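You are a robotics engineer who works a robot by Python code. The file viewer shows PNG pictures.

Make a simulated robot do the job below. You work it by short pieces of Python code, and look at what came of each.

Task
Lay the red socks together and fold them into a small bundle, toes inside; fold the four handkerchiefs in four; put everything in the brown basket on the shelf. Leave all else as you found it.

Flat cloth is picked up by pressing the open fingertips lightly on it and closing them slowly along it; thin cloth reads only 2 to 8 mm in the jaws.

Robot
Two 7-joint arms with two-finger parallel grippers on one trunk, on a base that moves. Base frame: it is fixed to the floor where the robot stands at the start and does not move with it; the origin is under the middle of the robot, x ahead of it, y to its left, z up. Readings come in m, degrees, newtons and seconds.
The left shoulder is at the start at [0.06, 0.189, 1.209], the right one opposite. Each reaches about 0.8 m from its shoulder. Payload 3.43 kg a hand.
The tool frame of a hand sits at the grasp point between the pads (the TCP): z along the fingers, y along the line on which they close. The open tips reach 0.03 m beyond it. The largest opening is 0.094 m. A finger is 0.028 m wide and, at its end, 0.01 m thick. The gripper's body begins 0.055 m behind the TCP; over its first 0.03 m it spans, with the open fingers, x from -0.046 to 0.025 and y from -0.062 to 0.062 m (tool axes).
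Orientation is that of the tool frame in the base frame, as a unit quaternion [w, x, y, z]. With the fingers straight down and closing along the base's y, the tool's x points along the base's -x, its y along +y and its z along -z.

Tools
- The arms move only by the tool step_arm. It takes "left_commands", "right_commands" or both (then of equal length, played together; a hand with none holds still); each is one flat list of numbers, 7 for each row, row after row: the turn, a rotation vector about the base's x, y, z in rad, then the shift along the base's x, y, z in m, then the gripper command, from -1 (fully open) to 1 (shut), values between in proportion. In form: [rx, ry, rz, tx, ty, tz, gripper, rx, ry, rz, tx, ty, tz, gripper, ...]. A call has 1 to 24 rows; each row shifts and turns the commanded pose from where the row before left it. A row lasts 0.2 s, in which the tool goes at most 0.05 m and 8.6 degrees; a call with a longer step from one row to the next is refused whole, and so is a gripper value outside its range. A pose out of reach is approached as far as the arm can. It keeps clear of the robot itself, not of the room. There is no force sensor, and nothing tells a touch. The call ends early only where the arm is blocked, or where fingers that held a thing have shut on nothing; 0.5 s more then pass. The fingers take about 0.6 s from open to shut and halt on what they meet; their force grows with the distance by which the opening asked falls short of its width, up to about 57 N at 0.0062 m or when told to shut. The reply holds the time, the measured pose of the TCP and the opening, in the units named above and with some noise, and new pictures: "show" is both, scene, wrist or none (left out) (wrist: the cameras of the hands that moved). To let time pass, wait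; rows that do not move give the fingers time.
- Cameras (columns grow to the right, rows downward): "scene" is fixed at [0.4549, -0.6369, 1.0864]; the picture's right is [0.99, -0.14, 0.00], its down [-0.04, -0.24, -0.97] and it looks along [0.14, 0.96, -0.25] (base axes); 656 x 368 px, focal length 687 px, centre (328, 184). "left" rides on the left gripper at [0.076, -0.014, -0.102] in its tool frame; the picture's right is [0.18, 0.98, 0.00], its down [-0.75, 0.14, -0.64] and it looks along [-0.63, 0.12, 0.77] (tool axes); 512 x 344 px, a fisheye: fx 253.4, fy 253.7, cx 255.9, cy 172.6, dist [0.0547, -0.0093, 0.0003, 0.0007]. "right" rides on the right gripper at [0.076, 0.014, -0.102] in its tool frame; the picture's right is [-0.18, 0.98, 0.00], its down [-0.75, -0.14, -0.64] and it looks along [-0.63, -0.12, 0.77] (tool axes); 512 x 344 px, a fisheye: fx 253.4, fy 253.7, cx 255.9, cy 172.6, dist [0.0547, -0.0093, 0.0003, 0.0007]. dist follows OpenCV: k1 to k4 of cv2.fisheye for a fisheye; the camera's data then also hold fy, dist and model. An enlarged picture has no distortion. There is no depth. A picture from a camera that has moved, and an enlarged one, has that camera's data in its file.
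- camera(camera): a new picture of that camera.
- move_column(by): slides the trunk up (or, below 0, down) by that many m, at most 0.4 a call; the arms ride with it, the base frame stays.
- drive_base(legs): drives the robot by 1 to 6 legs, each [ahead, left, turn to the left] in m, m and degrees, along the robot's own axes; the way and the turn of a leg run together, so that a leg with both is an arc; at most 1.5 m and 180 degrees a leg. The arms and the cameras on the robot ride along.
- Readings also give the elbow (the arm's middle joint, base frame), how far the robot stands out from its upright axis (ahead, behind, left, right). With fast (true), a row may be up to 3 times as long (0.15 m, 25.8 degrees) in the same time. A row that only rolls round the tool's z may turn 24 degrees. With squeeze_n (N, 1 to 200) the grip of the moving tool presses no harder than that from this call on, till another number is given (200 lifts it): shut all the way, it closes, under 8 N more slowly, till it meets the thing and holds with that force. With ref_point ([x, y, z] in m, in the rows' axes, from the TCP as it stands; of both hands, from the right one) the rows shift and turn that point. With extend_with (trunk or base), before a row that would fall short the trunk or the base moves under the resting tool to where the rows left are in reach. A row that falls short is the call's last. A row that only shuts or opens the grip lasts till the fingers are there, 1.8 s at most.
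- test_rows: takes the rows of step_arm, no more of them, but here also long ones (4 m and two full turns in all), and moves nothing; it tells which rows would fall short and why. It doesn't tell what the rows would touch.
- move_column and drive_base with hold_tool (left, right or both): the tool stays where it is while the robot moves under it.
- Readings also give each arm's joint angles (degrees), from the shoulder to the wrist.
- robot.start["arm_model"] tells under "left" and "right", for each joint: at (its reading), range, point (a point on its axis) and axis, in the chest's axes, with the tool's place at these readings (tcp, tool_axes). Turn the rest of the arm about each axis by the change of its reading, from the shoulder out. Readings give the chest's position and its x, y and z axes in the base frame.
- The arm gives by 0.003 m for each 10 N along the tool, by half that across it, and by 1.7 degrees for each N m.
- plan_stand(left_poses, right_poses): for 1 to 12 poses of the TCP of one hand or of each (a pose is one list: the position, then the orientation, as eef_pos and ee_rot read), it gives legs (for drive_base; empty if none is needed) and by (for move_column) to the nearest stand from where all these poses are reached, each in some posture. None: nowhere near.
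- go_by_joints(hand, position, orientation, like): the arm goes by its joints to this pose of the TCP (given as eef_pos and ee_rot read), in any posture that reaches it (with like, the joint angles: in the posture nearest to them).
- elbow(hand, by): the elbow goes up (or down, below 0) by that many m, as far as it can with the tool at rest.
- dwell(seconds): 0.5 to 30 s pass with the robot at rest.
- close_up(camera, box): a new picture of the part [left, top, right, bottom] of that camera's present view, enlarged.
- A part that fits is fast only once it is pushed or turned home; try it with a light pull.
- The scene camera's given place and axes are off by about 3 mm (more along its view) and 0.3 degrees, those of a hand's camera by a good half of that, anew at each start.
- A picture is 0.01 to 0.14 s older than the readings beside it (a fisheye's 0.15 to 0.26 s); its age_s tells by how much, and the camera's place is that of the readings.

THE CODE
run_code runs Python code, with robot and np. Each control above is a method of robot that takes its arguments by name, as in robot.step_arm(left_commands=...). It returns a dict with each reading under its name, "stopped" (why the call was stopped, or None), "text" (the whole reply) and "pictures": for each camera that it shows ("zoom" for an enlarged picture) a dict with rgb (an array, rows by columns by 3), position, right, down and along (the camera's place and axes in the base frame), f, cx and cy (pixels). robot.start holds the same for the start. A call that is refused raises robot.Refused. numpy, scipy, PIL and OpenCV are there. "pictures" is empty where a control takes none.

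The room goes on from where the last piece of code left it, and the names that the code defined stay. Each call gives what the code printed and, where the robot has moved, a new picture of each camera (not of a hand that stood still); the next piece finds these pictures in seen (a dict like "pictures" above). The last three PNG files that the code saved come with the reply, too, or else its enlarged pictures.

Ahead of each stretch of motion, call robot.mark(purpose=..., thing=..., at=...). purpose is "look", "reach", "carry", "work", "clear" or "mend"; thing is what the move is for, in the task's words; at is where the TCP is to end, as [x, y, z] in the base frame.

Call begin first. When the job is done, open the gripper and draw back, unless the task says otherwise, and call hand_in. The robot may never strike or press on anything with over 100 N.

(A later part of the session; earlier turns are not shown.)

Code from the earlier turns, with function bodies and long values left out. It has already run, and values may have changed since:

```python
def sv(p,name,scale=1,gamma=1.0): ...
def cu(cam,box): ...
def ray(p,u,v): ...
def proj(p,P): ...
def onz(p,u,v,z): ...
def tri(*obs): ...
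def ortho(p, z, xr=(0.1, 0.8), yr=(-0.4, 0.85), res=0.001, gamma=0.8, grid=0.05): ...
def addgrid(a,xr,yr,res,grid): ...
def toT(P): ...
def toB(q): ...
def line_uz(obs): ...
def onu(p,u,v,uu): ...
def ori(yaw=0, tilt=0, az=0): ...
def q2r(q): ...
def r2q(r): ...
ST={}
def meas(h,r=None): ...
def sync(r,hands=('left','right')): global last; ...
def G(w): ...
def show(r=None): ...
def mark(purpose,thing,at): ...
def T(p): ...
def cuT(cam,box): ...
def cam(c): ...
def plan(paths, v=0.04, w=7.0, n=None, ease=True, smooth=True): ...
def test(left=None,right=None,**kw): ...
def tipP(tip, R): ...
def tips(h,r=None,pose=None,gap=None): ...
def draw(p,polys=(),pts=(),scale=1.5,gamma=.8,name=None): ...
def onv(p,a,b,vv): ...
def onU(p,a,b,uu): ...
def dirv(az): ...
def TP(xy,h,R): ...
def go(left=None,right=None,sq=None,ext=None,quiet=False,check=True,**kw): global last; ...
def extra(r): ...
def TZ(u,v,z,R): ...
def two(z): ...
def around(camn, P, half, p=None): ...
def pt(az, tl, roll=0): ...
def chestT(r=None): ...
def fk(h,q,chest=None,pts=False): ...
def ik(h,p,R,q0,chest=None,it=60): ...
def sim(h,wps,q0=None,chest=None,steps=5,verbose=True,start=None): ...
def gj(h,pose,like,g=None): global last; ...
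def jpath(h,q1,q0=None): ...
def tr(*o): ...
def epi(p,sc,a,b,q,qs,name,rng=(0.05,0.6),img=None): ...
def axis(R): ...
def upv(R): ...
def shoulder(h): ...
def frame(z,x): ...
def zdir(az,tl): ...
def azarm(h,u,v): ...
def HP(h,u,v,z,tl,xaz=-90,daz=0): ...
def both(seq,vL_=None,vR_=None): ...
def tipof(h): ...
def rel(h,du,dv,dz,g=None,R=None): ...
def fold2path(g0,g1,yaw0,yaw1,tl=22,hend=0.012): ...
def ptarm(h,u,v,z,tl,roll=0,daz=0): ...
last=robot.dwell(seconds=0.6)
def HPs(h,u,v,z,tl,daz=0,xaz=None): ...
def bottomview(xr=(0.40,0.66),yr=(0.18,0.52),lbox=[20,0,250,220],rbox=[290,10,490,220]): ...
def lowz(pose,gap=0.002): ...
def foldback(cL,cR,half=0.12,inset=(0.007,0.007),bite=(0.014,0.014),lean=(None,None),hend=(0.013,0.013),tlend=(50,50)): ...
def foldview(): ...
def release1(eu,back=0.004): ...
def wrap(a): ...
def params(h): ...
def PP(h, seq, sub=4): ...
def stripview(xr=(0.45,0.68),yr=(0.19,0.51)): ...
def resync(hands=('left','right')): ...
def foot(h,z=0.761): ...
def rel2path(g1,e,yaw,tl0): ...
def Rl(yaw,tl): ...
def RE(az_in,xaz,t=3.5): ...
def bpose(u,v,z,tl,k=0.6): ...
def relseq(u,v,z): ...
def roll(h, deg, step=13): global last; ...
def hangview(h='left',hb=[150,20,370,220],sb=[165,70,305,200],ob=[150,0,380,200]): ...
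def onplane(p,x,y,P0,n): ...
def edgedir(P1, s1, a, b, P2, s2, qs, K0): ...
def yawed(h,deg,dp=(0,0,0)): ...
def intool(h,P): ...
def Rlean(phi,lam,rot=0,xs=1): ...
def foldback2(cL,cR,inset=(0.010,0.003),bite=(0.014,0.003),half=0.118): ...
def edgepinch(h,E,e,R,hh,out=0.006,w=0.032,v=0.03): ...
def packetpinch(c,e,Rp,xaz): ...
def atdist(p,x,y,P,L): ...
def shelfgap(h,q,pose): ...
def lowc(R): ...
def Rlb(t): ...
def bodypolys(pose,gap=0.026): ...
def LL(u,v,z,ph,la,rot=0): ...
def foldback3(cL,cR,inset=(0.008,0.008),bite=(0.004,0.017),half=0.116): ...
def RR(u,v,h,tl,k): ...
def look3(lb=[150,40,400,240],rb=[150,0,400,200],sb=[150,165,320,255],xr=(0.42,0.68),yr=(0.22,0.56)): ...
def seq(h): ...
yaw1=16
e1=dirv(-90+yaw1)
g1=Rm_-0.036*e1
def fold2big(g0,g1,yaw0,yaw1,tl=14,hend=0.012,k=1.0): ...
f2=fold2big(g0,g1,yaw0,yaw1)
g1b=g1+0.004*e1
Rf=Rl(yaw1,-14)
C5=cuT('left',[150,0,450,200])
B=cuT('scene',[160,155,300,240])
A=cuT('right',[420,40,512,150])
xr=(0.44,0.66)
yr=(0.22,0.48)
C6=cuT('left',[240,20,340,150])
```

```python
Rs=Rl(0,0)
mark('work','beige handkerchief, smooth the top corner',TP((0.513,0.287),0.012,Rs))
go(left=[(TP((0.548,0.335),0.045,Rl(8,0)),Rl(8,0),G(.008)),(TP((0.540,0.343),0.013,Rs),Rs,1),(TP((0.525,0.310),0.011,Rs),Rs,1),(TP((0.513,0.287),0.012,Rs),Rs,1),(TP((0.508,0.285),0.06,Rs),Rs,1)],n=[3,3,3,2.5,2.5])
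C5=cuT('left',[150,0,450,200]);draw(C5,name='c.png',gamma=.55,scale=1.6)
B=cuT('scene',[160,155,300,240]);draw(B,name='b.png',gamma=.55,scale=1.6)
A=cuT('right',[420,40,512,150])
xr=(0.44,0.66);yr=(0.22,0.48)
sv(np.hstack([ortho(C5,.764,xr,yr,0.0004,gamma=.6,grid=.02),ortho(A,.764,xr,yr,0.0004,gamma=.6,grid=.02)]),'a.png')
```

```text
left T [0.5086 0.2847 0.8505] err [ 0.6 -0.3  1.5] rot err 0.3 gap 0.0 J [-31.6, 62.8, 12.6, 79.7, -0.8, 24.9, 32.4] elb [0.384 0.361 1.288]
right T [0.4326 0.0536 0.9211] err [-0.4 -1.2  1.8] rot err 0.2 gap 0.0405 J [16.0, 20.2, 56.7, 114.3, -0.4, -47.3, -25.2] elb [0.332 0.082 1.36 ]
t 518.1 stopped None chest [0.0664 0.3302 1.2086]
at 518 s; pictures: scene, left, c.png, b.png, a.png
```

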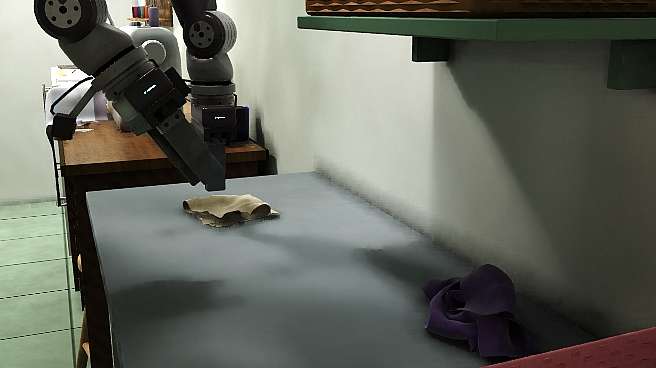

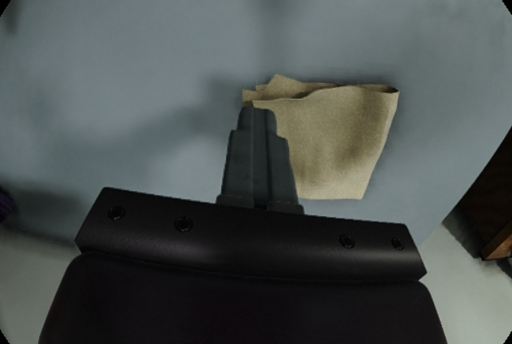

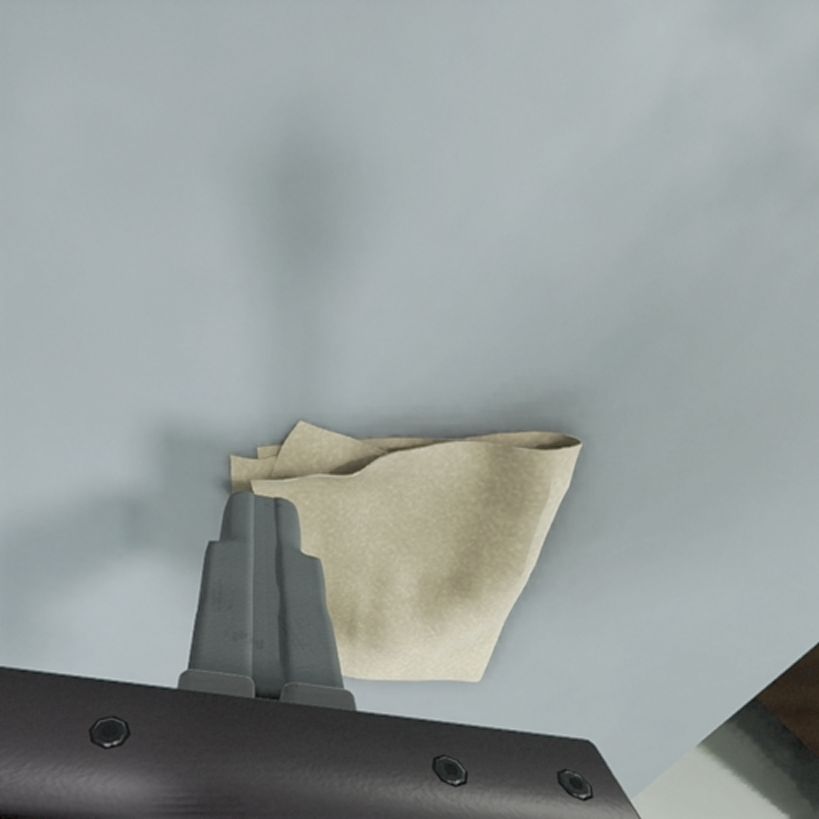

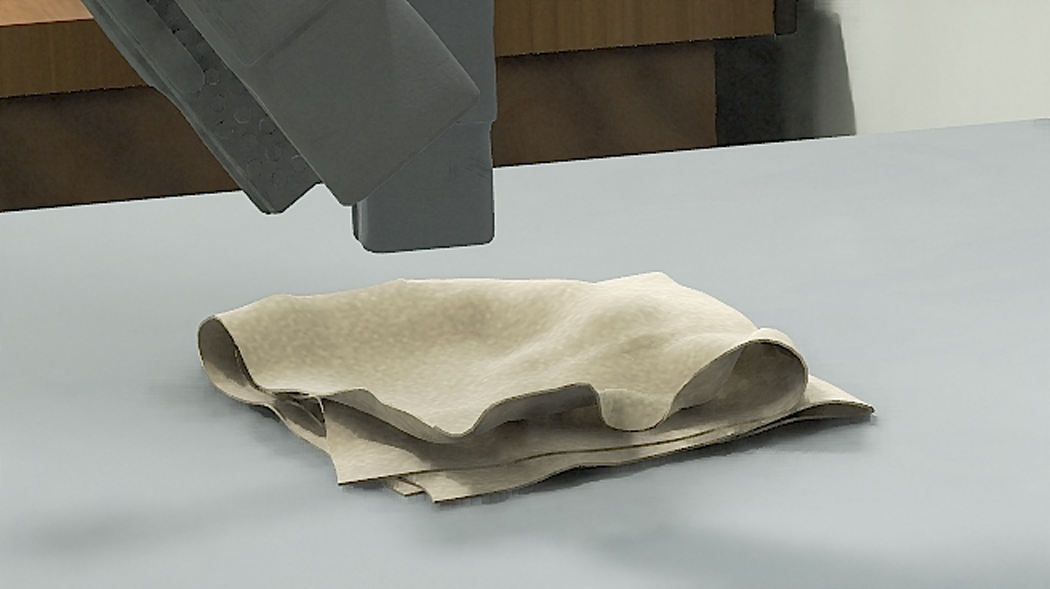

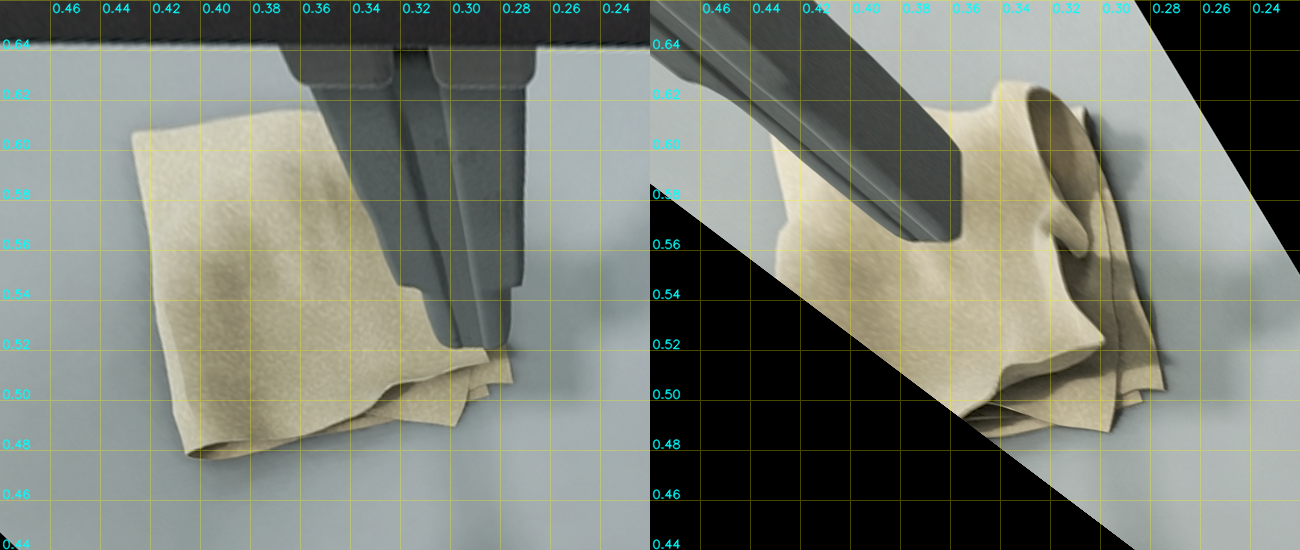

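```python
wl=PP('left',[(0.49,0.38,0.87,4,180,0,G(.015)),(0.465,0.48,0.905,10,180,0,G(.03)),(0.45,0.55,0.92,14,180,0,G(.04))],sub=3)
wr=PP('right',[(0.485,0.13,0.885,27,160,0,G(.042)),(0.555,0.27,0.865,10,122,0,G(.042)),(0.596,0.365,0.83,0.5,100,0,G(.042))],sub=3)
sim('left',wl);q=np.array(last['right_joint angles'])
for w_ in wr:
    q=sim('right',[w_],q0=q,verbose=False)[1];print(q.round(),shelfgap('right',q,w_))
```

```text
left [0.502 0.316 0.868] q [-28.  57.  15.  87.   0.  20.  28.] err 0.0001 wrist [0.499 0.318 1.073] elb [0.384 0.379 1.313]
left [0.496 0.348 0.885] q [-25.  51.  17.  94.   0.  15.  25.] err 0.0001 wrist [0.487 0.352 1.09 ] elb [0.382 0.4   1.337]
left [0.488 0.381 0.9  ] q [-21.  45.  19. 100.   0.  11.  21.] err 0.0001 wrist [0.475 0.386 1.104] elb [0.378 0.422 1.357]
left [0.479 0.415 0.914] q [-16.  40.  22. 107.   0.   6.  16.] err 0.0002 wrist [0.458 0.421 1.117] elb [0.373 0.446 1.375]
left [0.469 0.45  0.926] q [-11.  35.  24. 112.   2.   1.  10.] err 0.0002 wrist [0.44  0.455 1.128] elb [0.366 0.47  1.39 ]
left [0.46  0.481 0.935] q [ -6.  32.  26. 116.  -1.  -3.   8.] err 0.0002 wrist [0.424 0.484 1.136] elb [0.359 0.492 1.401]
left [0.453 0.506 0.941] q [ -2.  29.  27. 119.  -1.  -6.   3.] err 0.0001 wrist [0.412 0.508 1.142] elb [0.353 0.51  1.408]
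left [0.447 0.53  0.946] q [  2.  27.  28. 121.  -0.  -9.  -2.] err 0.0000 wrist [0.402 0.528 1.146] elb [0.347 0.526 1.413]
left [0.443 0.549 0.949] q [  6.  26.  28. 122.  -0. -11.  -5.] err 0.0000 wrist [0.393 0.545 1.148] elb [0.343 0.539 1.416]
[ 12.  21.  55. 113.   0. -43. -12.] 0.21
[  7.  22.  52. 111.   0. -37.   4.] 0.195
[  2.  24.  49. 108.   0. -29.  20.] 0.177
[ -5.  28.  44. 103.   0. -16.  39.] 0.154
[-12.  35.  38.  93.   6.  -1.  52.] 0.14
[-17.  66. -14. 109.  -0.   8.  75.] 0.152
[-20.  72. -16.  98.  -0.  20.  87.] 0.176
[-23.  79. -18.  85.  -0.  31.  97.] 0.198
[-26.  87. -19.  72.  -0.  40. 105.] 0.216
at 518 s; pictures: none, as the robot has not moved
```

```python
mark('reach','beige handkerchief, folded packet',wr[-1][0])
go(left=wl,right=wr,v=0.035,w=7)
A=cuT('right',[130,0,400,200]);draw(A,name='c.png',gamma=.55,scale=1.6)
B=cuT('scene',[160,155,300,240]);draw(B,name='b.png',gamma=.55,scale=1.6)
xr=(0.46,0.66);yr=(0.26,0.46)
sv(np.hstack([ortho(A,.764,xr,yr,0.0004,gamma=.6,grid=.02),ortho(A,.776,xr,yr,0.0004,gamma=.6,grid=.02)]),'a.png')
```

```text
left T [0.4444 0.5498 0.9504] err [1.6 0.5 1.3] rot err 0.2 gap 0.039 J [5.1, 23.3, 31.0, 120.9, 2.3, -9.2, -7.6] elb [0.336 0.539 1.417]
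right T [0.5954 0.3652 0.862 ] err [-0.4  0.3  2. ] rot err 0.2 gap 0.0405 J [-25.4, 68.5, 16.3, 52.6, 0.2, 41.9, 105.0] elb [0.404 0.275 1.245]
t 522.7 stopped None chest [0.0667 0.3325 1.2064]
at 523 s; pictures: scene, right, left, c.png, b.png, a.png
```

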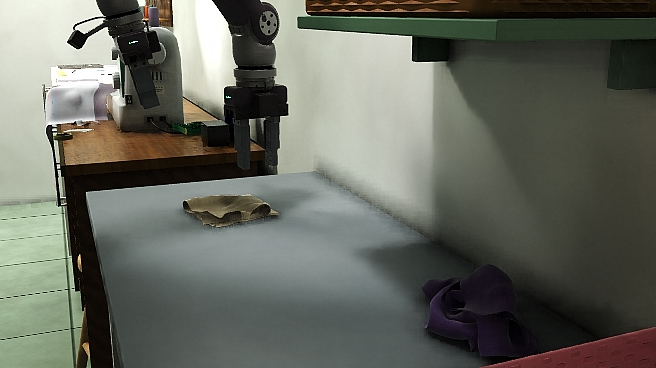

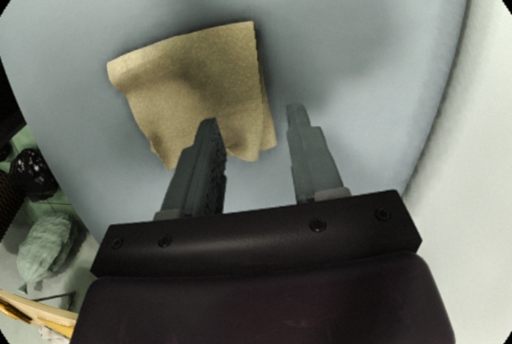

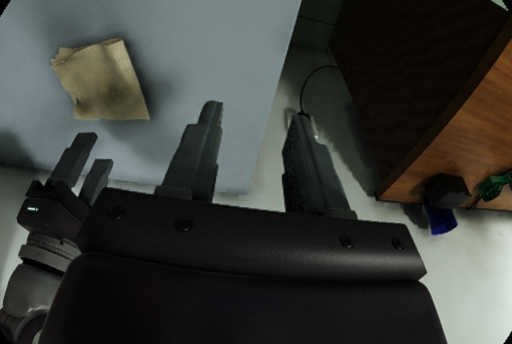

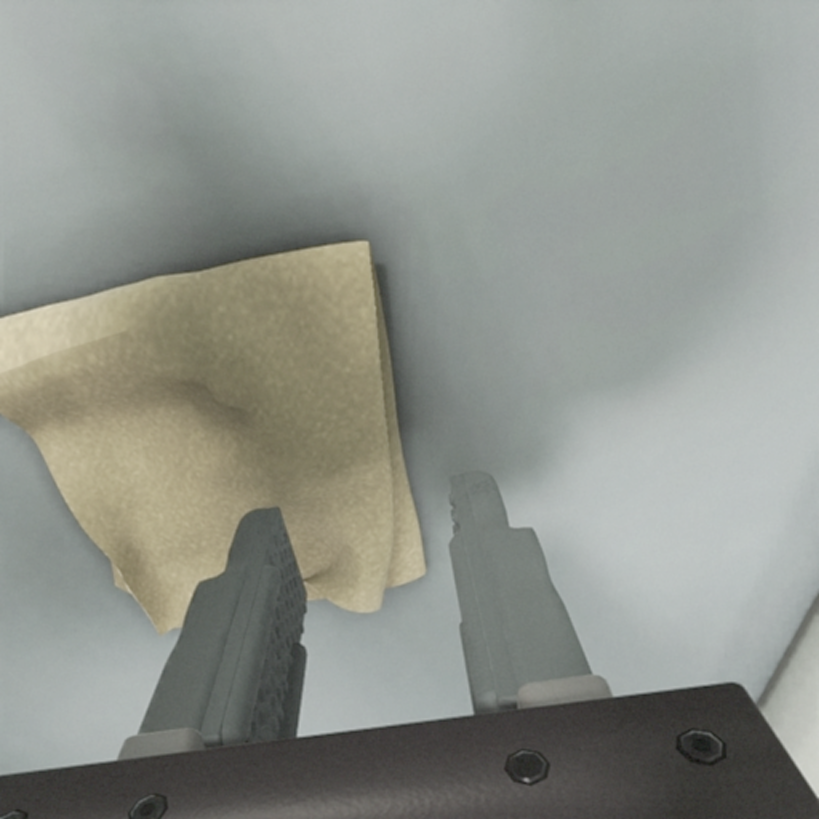

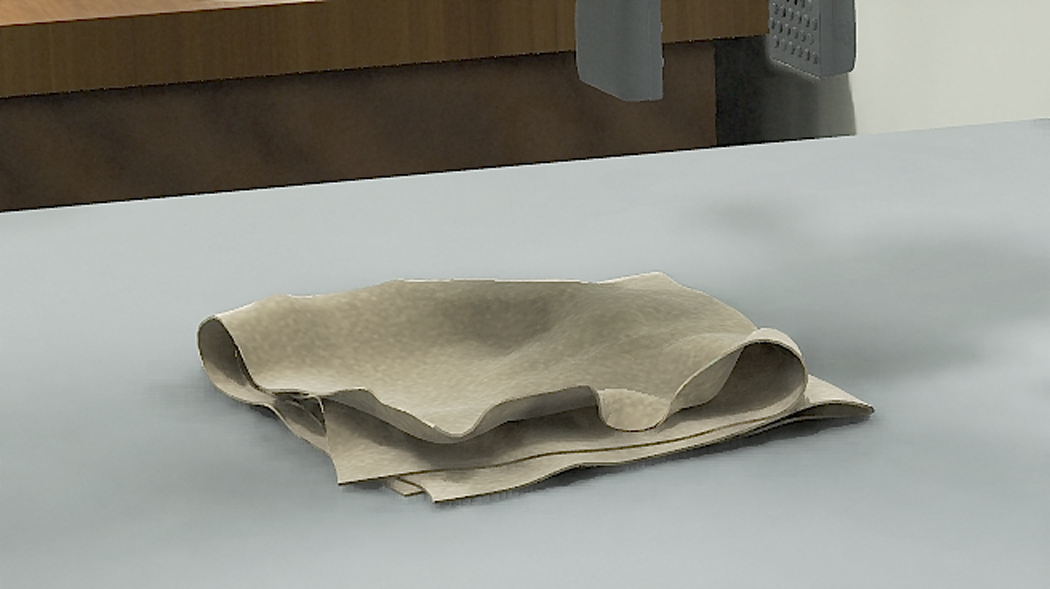

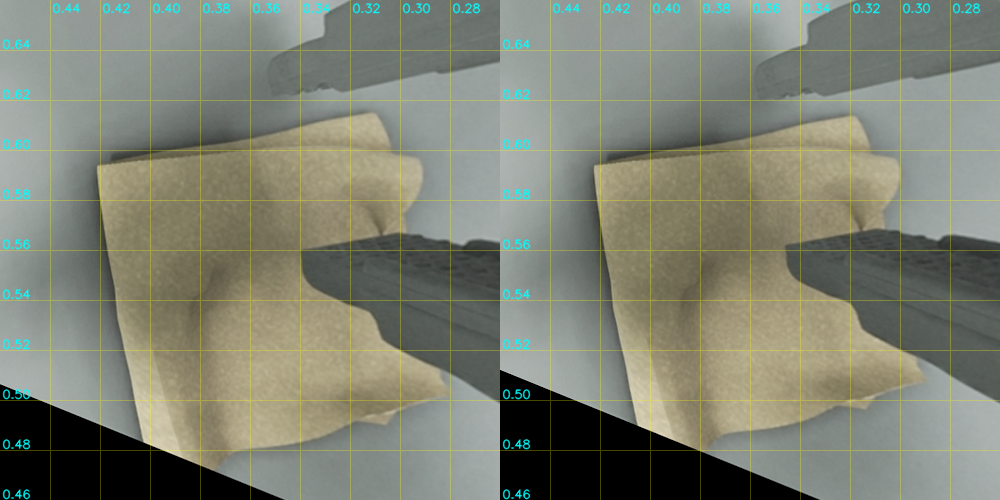

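```python
rot=8;Rp=RE(180+rot,90+rot,0.5);e=dirv(180+rot);c=np.array([0.5912,0.3625])
mark('reach','beige handkerchief, folded packet',TP(c,-0.003,Rp))
go(right=[(TP(c,0.028,Rp),Rp),(TP(c,0.010,Rp),Rp),(TP(c,-0.003,Rp),Rp)],n=[2.5,1.5,2.5],quiet=True)
go(right=[(TP(c+0.010*e,-0.003,Rp),Rp,G(.020))],n=[4],ease=False,smooth=False)
A=cuT('right',[170,30,340,180]);draw(A,name='c.png',gamma=.55,scale=1.6)
B=cuT('scene',[170,165,300,240]);draw(B,name='b.png',gamma=.55,scale=1.6)
C=cuT('left',[40,25,170,150]);draw(C,name='a.png',gamma=.55,scale=1.6)
```

```text
left T [0.4441 0.5498 0.9502] err [1.3 0.5 1.1] rot err 0.2 gap 0.039 J [5.1, 23.4, 31.0, 120.8, 2.3, -9.1, -7.6] elb [0.337 0.539 1.417]
right T [0.5829 0.3624 0.7915] err [1.4 1.3 5.5] rot err 0.3 gap 0.0175 J [-25.8, 79.6, 15.6, 45.8, -0.2, 39.1, 108.0] elb [0.404 0.278 1.186]
t 525.4 stopped None chest [0.0664 0.3326 1.2066]
at 525 s; pictures: scene, right, c.png, b.png, a.png
```

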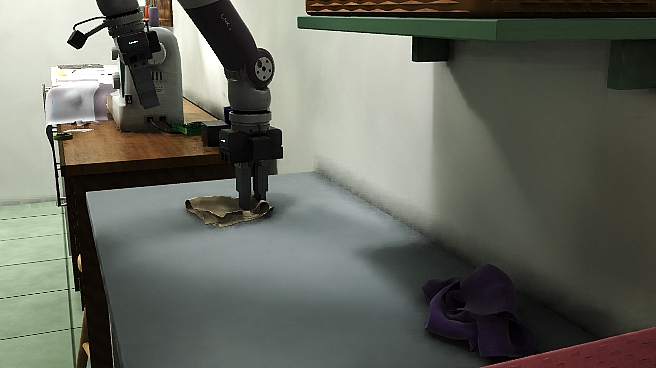

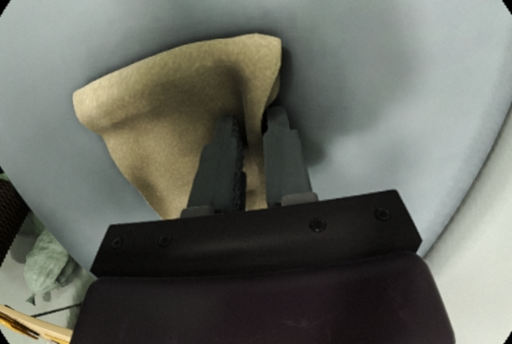

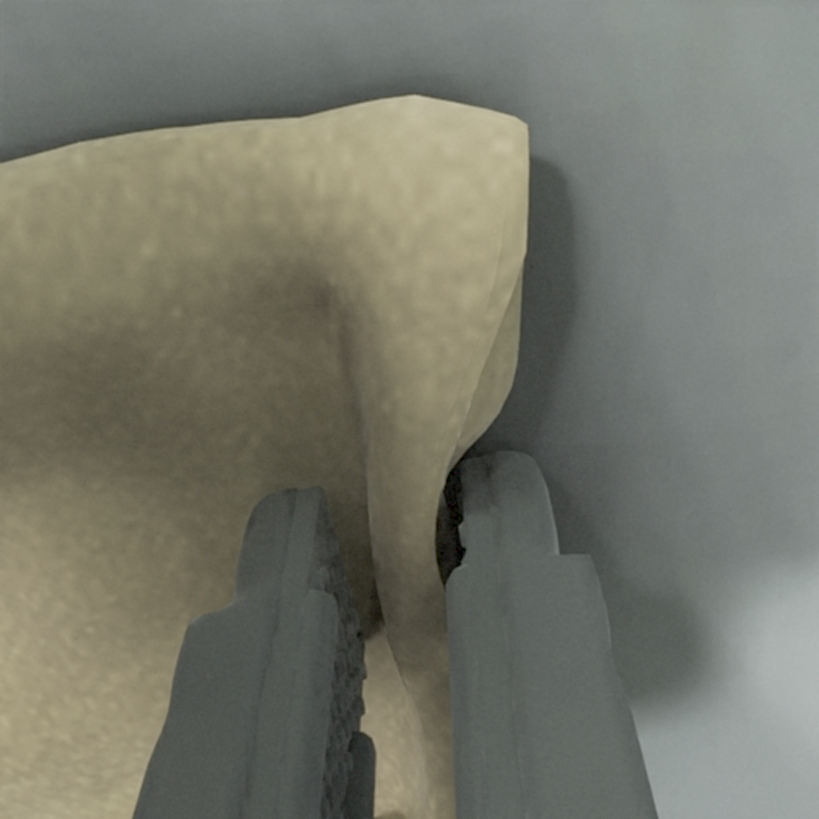

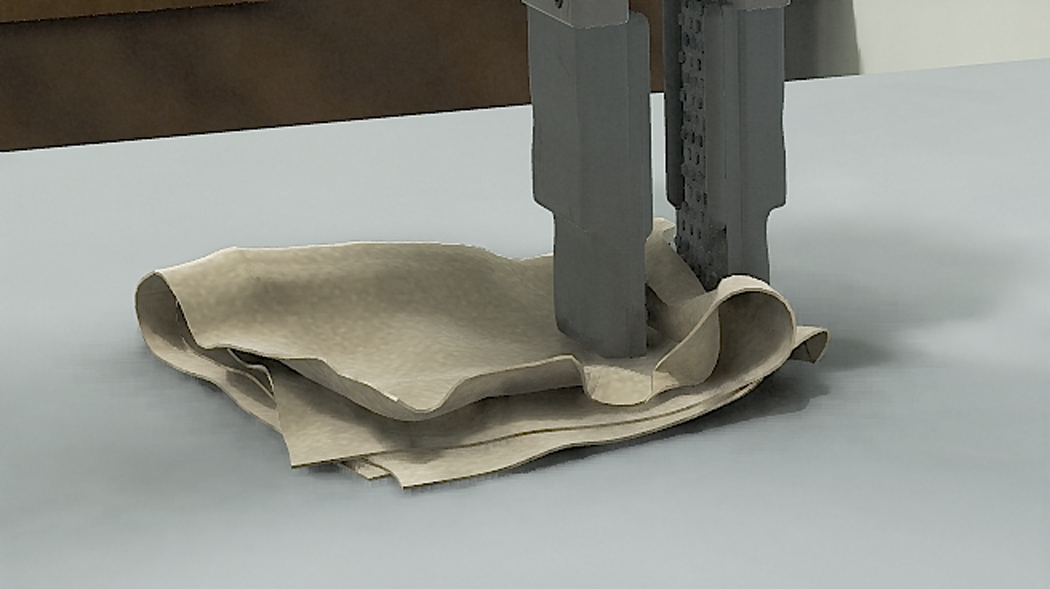

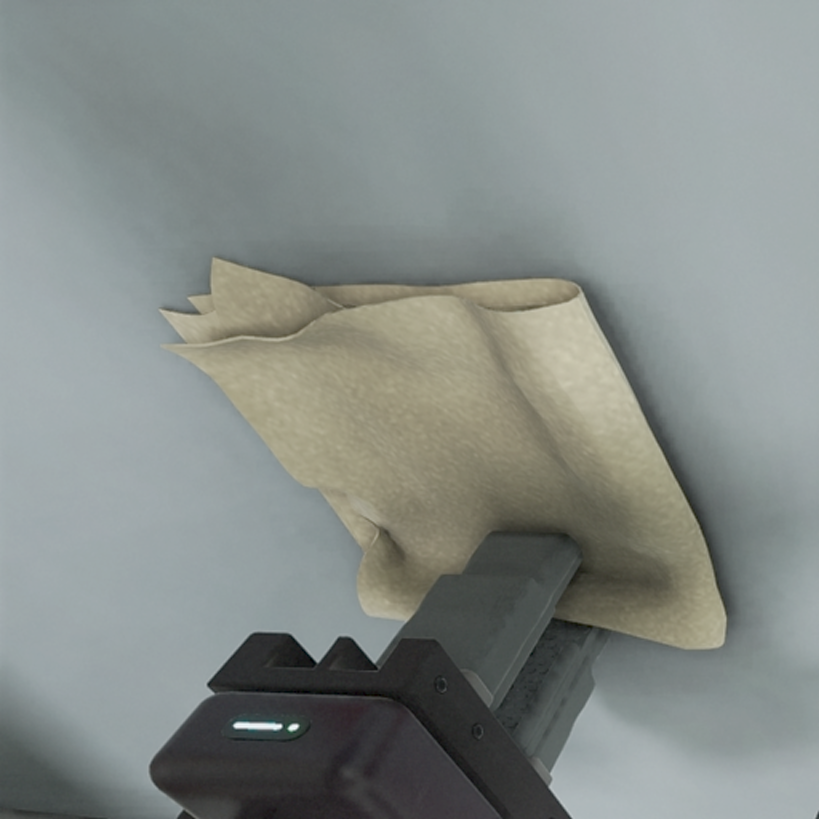

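```python
gp=c+0.0180*e
go(right=[(TP(c+0.0168*e,-0.0025,Rp),Rp,1),(TP(c+0.0172*e,-0.002,Rp),Rp,1),(TP(gp,0.002,Rp),Rp,1)],n=[3,2,1],ease=False,smooth=False,quiet=True)
print('gap',last['right_finger_gap']);assert last['right_finger_gap']>0.001
Rv=RE(180+rot,90+rot,0)
mark('carry','beige handkerchief',TP(gp+0.012*e,0.045,Rv))
go(right=[(TP(gp+0.012*e,0.045,Rv),Rv)],v=0.016)
A=cuT('right',[130,0,380,190]);draw(A,name='c.png',gamma=.55,scale=1.6)
B=cuT('scene',[160,155,300,240]);draw(B,name='b.png',gamma=.55,scale=1.6)
C=cuT('left',[40,25,170,150]);draw(C,name='a.png',gamma=.55,scale=1.6)
```

```text
gap 0.0025
left T [0.4441 0.5499 0.9502] err [1.3 0.6 1.1] rot err 0.2 gap 0.039 J [5.1, 23.3, 31.0, 120.9, 2.3, -9.1, -7.6] elb [0.336 0.539 1.417]
right T [0.5616 0.359  0.8364] err [0.1 0.6 2.4] rot err 0.3 gap 0.0025 J [-26.5, 65.5, 21.7, 58.3, -0.3, 34.6, 108.8] elb [0.397 0.278 1.246]
t 528.2 stopped None chest [0.0669 0.3326 1.2062]
at 528 s; pictures: scene, right, c.png, b.png, a.png
```

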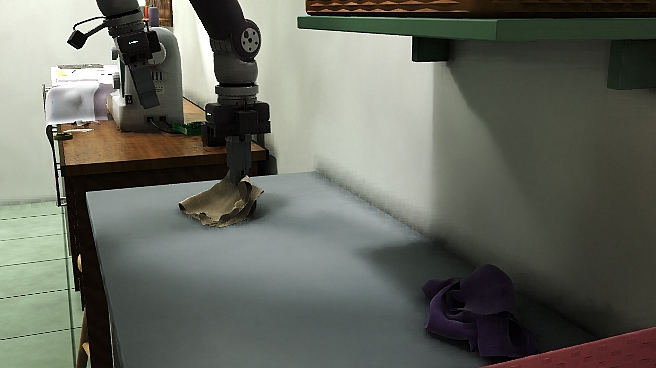

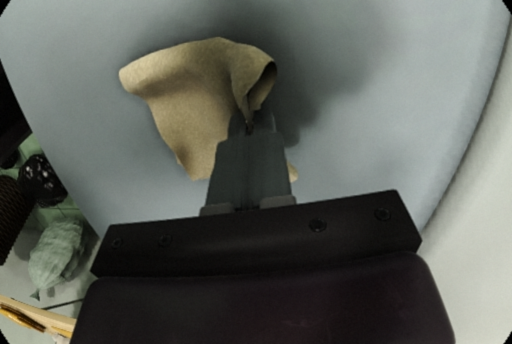

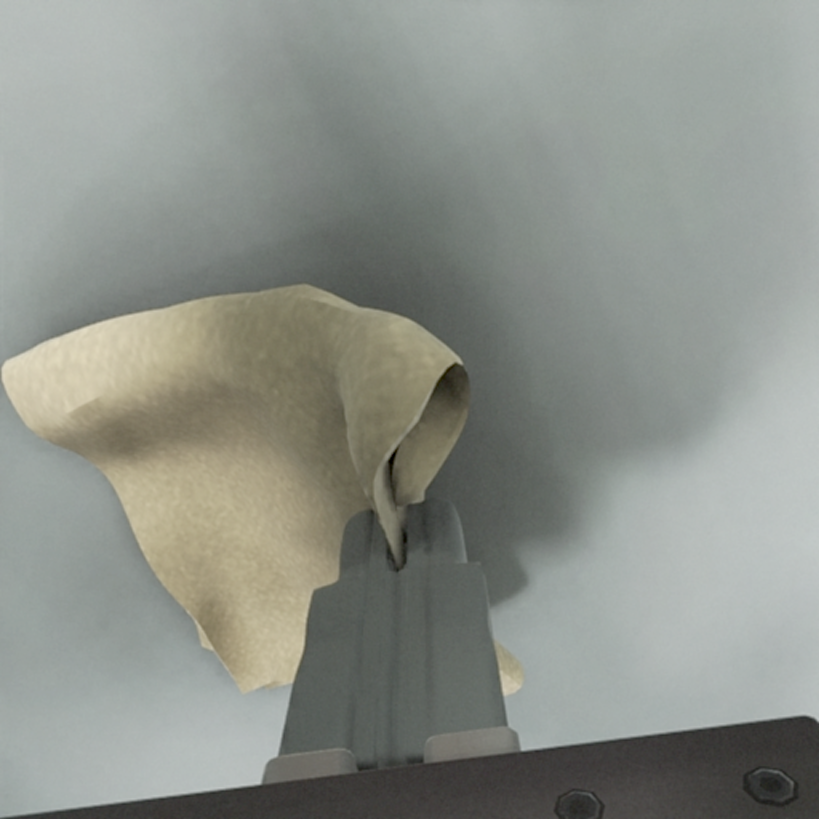

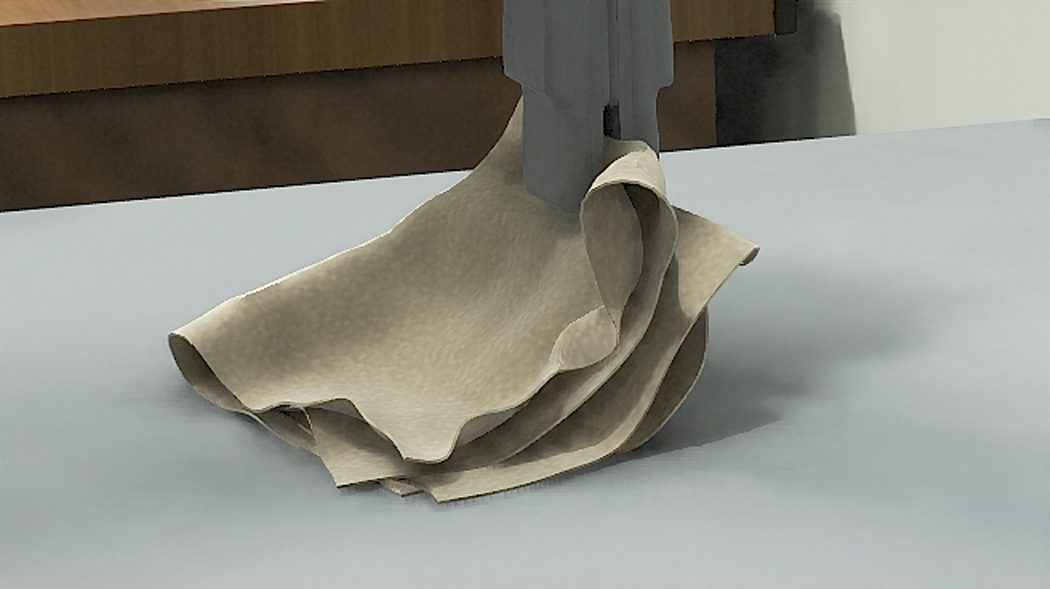

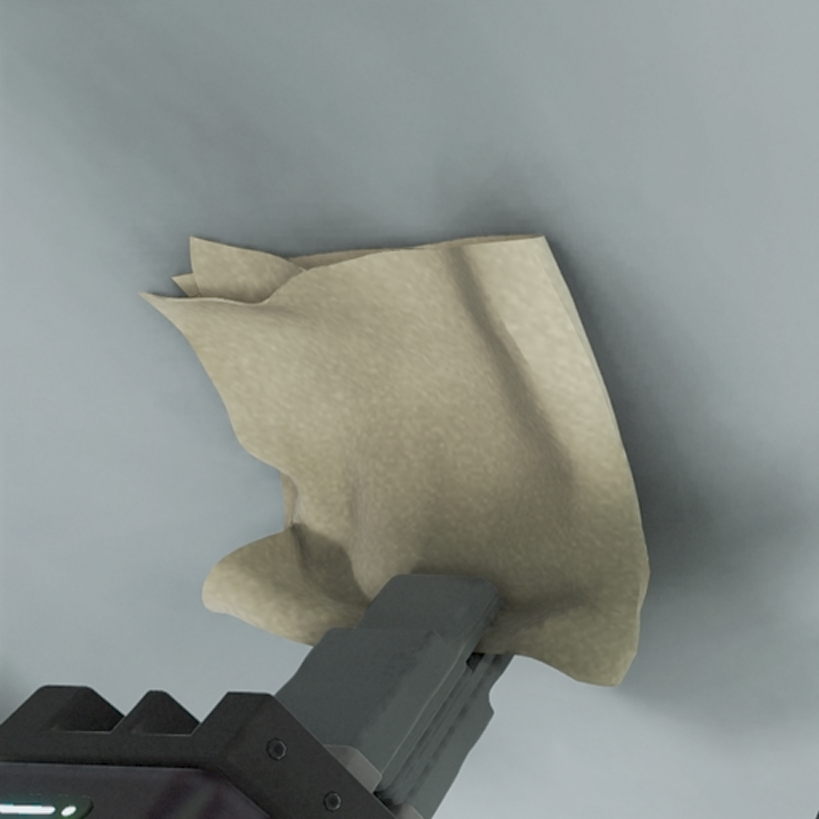

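```python
A=cuT('right',[215,65,295,145]);draw(A,name='c.png',gamma=.5,scale=1.6)
B=cuT('scene',[220,168,280,210]);draw(B,name='b.png',gamma=.5,scale=1.6)
```

```text
at 528 s; pictures: c.png, b.png
```

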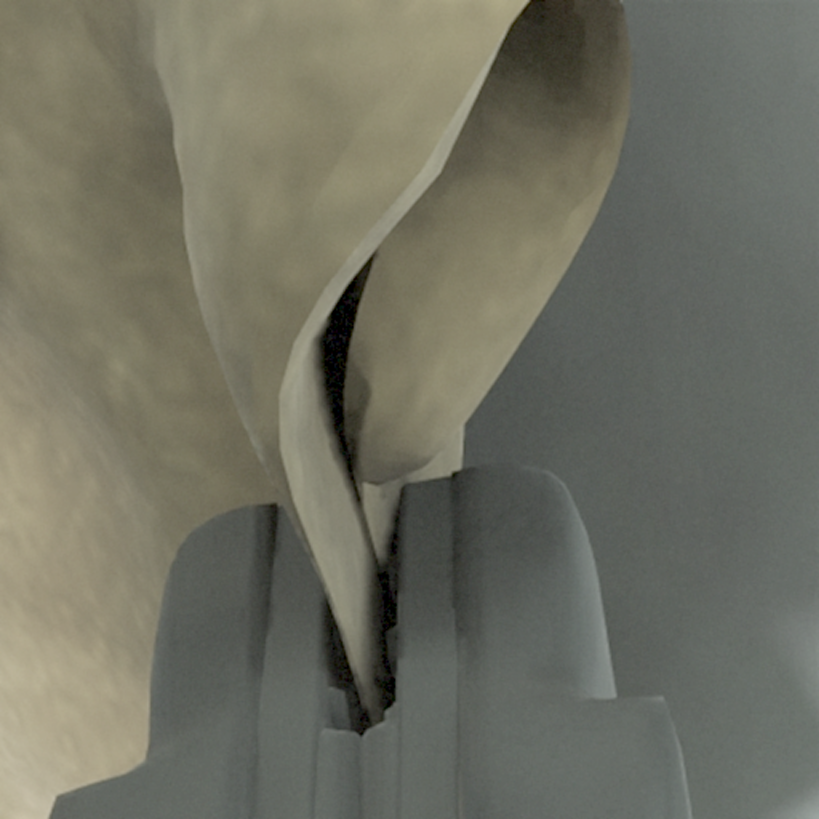

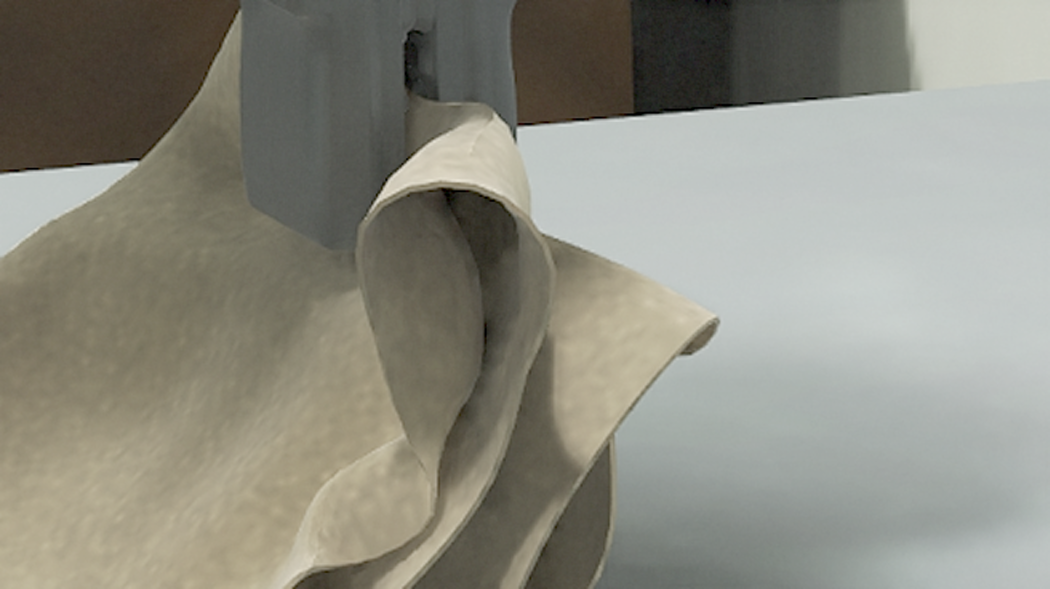

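```python
vb=-0.092
carry=[(0.52,0.335,0.885,0,98,0),(0.468,0.24,1.02,17,135,0),(0.47,0.13,1.16,36,185,0),(0.54,0.02,1.258,50,230,0),(0.65,vb+0.015,1.266,52,262,2),bpose(0.72,vb,1.245,52,0.55)]
wr=PP('right',carry,sub=3);q=np.array(last['right_joint angles'])
for w_ in wr:
    q=sim('right',[w_],q0=q,verbose=False)[1];print((w_[0]+.03*axis(w_[1])).round(3),q.round(),shelfgap('right',q,w_))
t=test(right=wr,v=0.03,w=6.5)
```

```text
[0.549 0.355 0.826] [-27.  60.  24.  63.   0.  33. 108.] 0.225
[0.535 0.347 0.853] [-27.  52.  26.  70.   0.  31. 108.] 0.223
[0.52  0.335 0.885] [-26.  44.  28.  77.   0.  30. 108.] 0.22
[0.5   0.312 0.925] [-24.  32.  32.  89.   0.  25. 100.] 0.208
[0.478 0.277 0.972] [-21.  16.  35. 103.   0.  16.  82.] 0.195
[0.468 0.24  1.02 ] [-16.   3.  35. 114.   0.  10.  62.] 0.188
[0.468 0.205 1.068] [-10.  -7.  33. 122.   0.   9.  42.] 0.188
[0.469 0.167 1.117] [ -4. -15.  29. 127.  -0.  10.  18.] 0.203
[0.47 0.13 1.16] [  2. -18.  20. 133.   0.   9.  -9.] 0.226
[0.482 0.093 1.201] [  8. -18.  13. 134.   0.  10. -37.] 0.243
[0.509 0.056 1.239] [ 13. -16.  11. 128.  -0.   9. -59.] 0.25
[0.54  0.02  1.258] [ 16. -10.  10. 122.   0.   8. -75.] 0.245
[ 0.575 -0.018  1.262] [ 20.  -3.  10. 114.   3.   8. -88.] 0.23
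[ 0.615 -0.056  1.265] [  22.    6.    9.  103.    7.   10. -101.] 0.217
[ 0.65  -0.077  1.266] [  24.   13.    8.   94.   11.   13. -110.] 0.211
[ 0.677 -0.085  1.263] [  24.   18.    8.   87.   18.   15. -120.] 0.207
[ 0.701 -0.09   1.256] [  25.   23.    9.   80.   28.   18. -131.] 0.2
[ 0.72  -0.092  1.245] [  26.   27.    9.   74.   37.   22. -141.] 0.189
N 37 every row is in reach
at 528 s; pictures: scene
```

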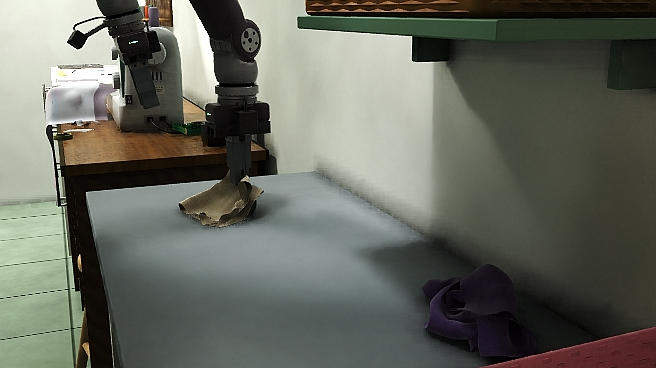

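```python
mark('carry','beige handkerchief',wr[-1][0])
go(right=wr,v=0.03,w=6.5)
A=cuT('right',[130,0,430,220]);draw(A,name='c.png',gamma=.55,scale=1.6)
C=cuT('left',[0,120,200,344]);draw(C,name='a.png',gamma=.55,scale=1.6)
sv(ortho(A,1.095,(0.58,0.82),(-0.22,0.14),0.0005,gamma=.6,grid=.02),'b.png')
```

```text
left T [0.444  0.5489 0.9506] err [ 1.2 -0.4  1.5] rot err 0.3 gap 0.039 J [5.1, 22.6, 34.0, 118.7, 2.3, -9.3, -7.5] elb [0.337 0.539 1.417]
right T [ 0.6968 -0.0893  1.2658] err [ 0.1 -1.2  2.3] rot err 0.2 gap 0.0025 J [26.3, 26.2, 11.8, 73.2, 37.1, 22.4, -141.5] elb [0.299 0.056 1.459]
t 536.8 stopped None chest [0.0662 0.3311 1.2117]
at 537 s; pictures: scene, right, c.png, a.png, b.png
```

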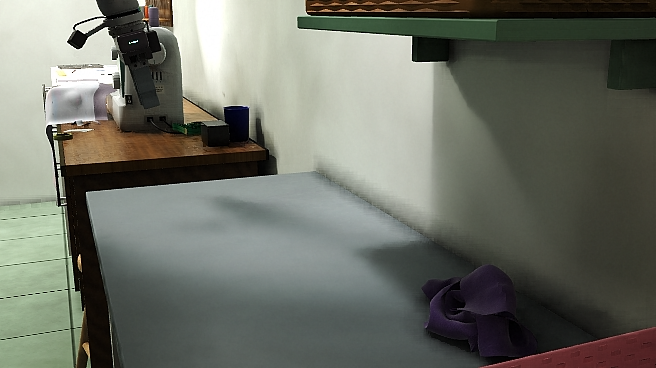

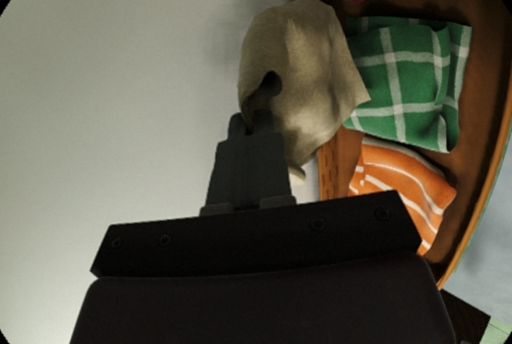

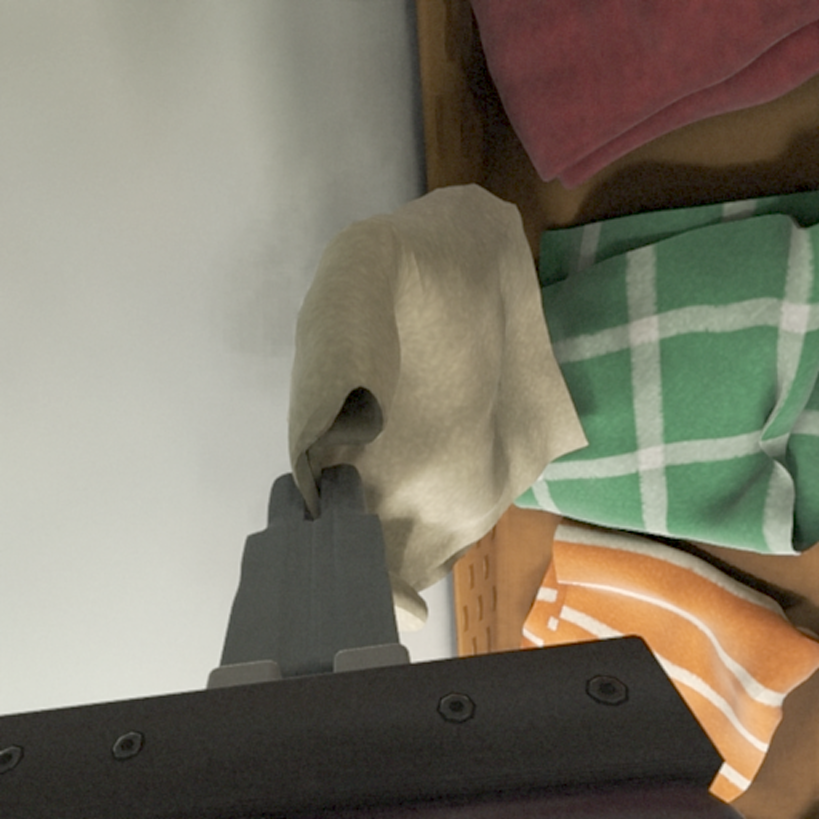

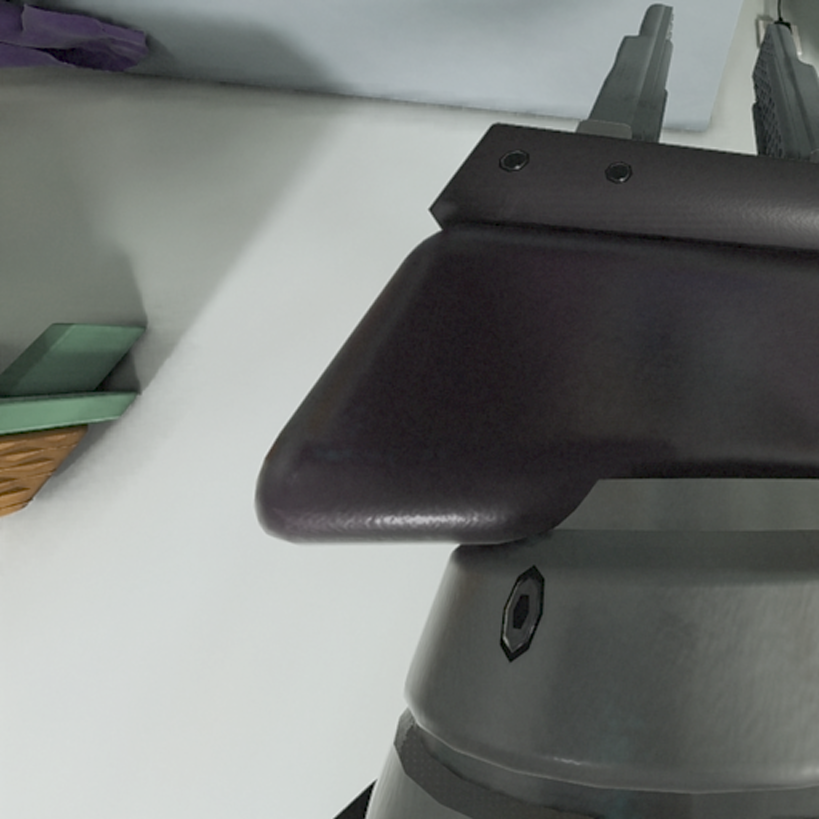

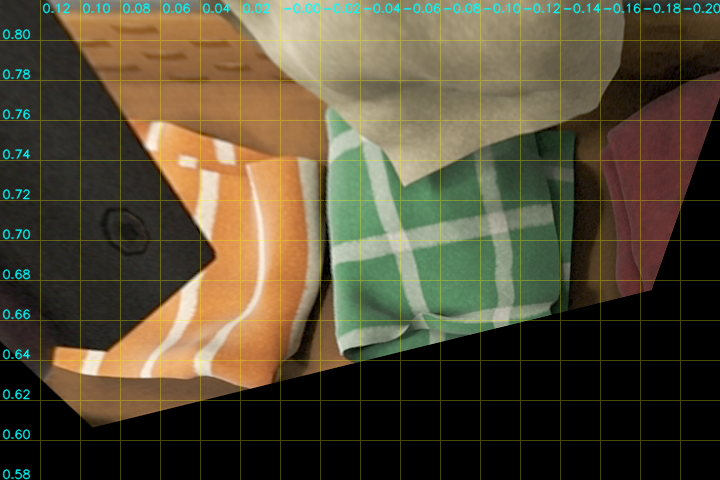

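```python
tp=tipof('right');print(tp)
for L in(0.10,0.11,0.12): print(L,atdist(A,586/1.6,446/1.6,tp,L),atdist(A,517/1.6,207/1.6,tp,L),atdist(A,470/1.6,186/1.6,tp,L))
A2=cuT('right',[250,0,390,200]);draw(A2,name='c.png',gamma=.55,scale=1.6)
```

```text
[ 0.72  -0.092  1.245]
0.1 [ 0.698 -0.082  1.148] [ 0.713 -0.156  1.168] [ 0.724 -0.163  1.175]
0.11 [ 0.704 -0.077  1.137] [ 0.722 -0.156  1.155] [ 0.733 -0.164  1.163]
0.12 [ 0.71  -0.073  1.127] [ 0.73  -0.156  1.144] [ 0.742 -0.165  1.152]
at 538 s; pictures: c.png
```

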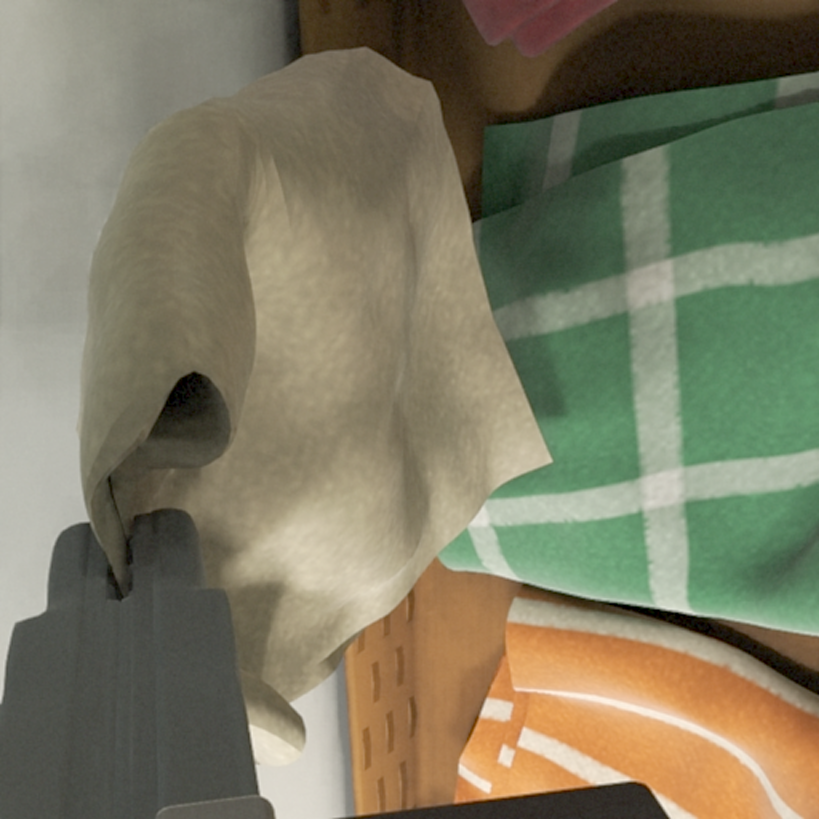

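```python
s1=[bpose(0.752,-0.068,1.232,56,0.5),bpose(0.745,-0.071,1.209,56,0.5),bpose(0.712,-0.082,1.196,55,0.5)]
wr=PP('right',s1,sub=2);sim('right',wr)
mark('carry','beige handkerchief',TZ(0.655,vb,1.118,ST['right'][1])[0])
go(right=wr,v=0.016)
A=cuT('right',[150,0,430,220]);draw(A,name='c.png',gamma=.55,scale=1.6)
sv(ortho(A,1.10,(0.58,0.82),(-0.22,0.14),0.0005,gamma=.6,grid=.02),'b.png')
```

```text
right [ 0.718 -0.071  1.257] q [  23.   28.   14.   71.   41.   17. -144.] err 0.0001 wrist [ 0.553 -0.044  1.375] elb [0.312 0.06  1.448]
right [ 0.727 -0.064  1.249] q [  22.   28.   16.   70.   46.   15. -147.] err 0.0001 wrist [ 0.56  -0.037  1.363] elb [0.318 0.062 1.442]
right [ 0.725 -0.065  1.237] q [  22.   27.   19.   69.   51.   14. -152.] err 0.0001 wrist [ 0.558 -0.037  1.352] elb [0.318 0.061 1.438]
right [ 0.72  -0.067  1.226] q [  23.   25.   25.   68.   56.   13. -158.] err 0.0001 wrist [ 0.553 -0.039  1.341] elb [0.317 0.06  1.433]
right [ 0.708 -0.071  1.218] q [  24.   21.   30.   67.   61.   13. -163.] err 0.0001 wrist [ 0.542 -0.042  1.334] elb [0.309 0.06  1.433]
right [ 0.688 -0.078  1.213] q [  25.   16.   36.   68.   64.   14. -168.] err 0.0001 wrist [ 0.523 -0.047  1.331] elb [0.295 0.061 1.436]
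left T [0.4444 0.5487 0.9504] err [ 1.6 -0.7  1.3] rot err 0.3 gap 0.039 J [5.1, 23.6, 31.3, 120.5, 2.3, -9.3, -7.6] elb [0.338 0.538 1.417]
right T [ 0.6886 -0.0787  1.2145] err [ 0.7 -1.2  1.3] rot err 0.4 gap 0.0025 J [25.5, 13.9, 39.0, 65.4, 60.5, 14.7, -164.4] elb [0.292 0.062 1.431]
t 539.6 stopped None chest [0.0665 0.3308 1.2082]
at 540 s; pictures: scene, right, c.png, b.png
```

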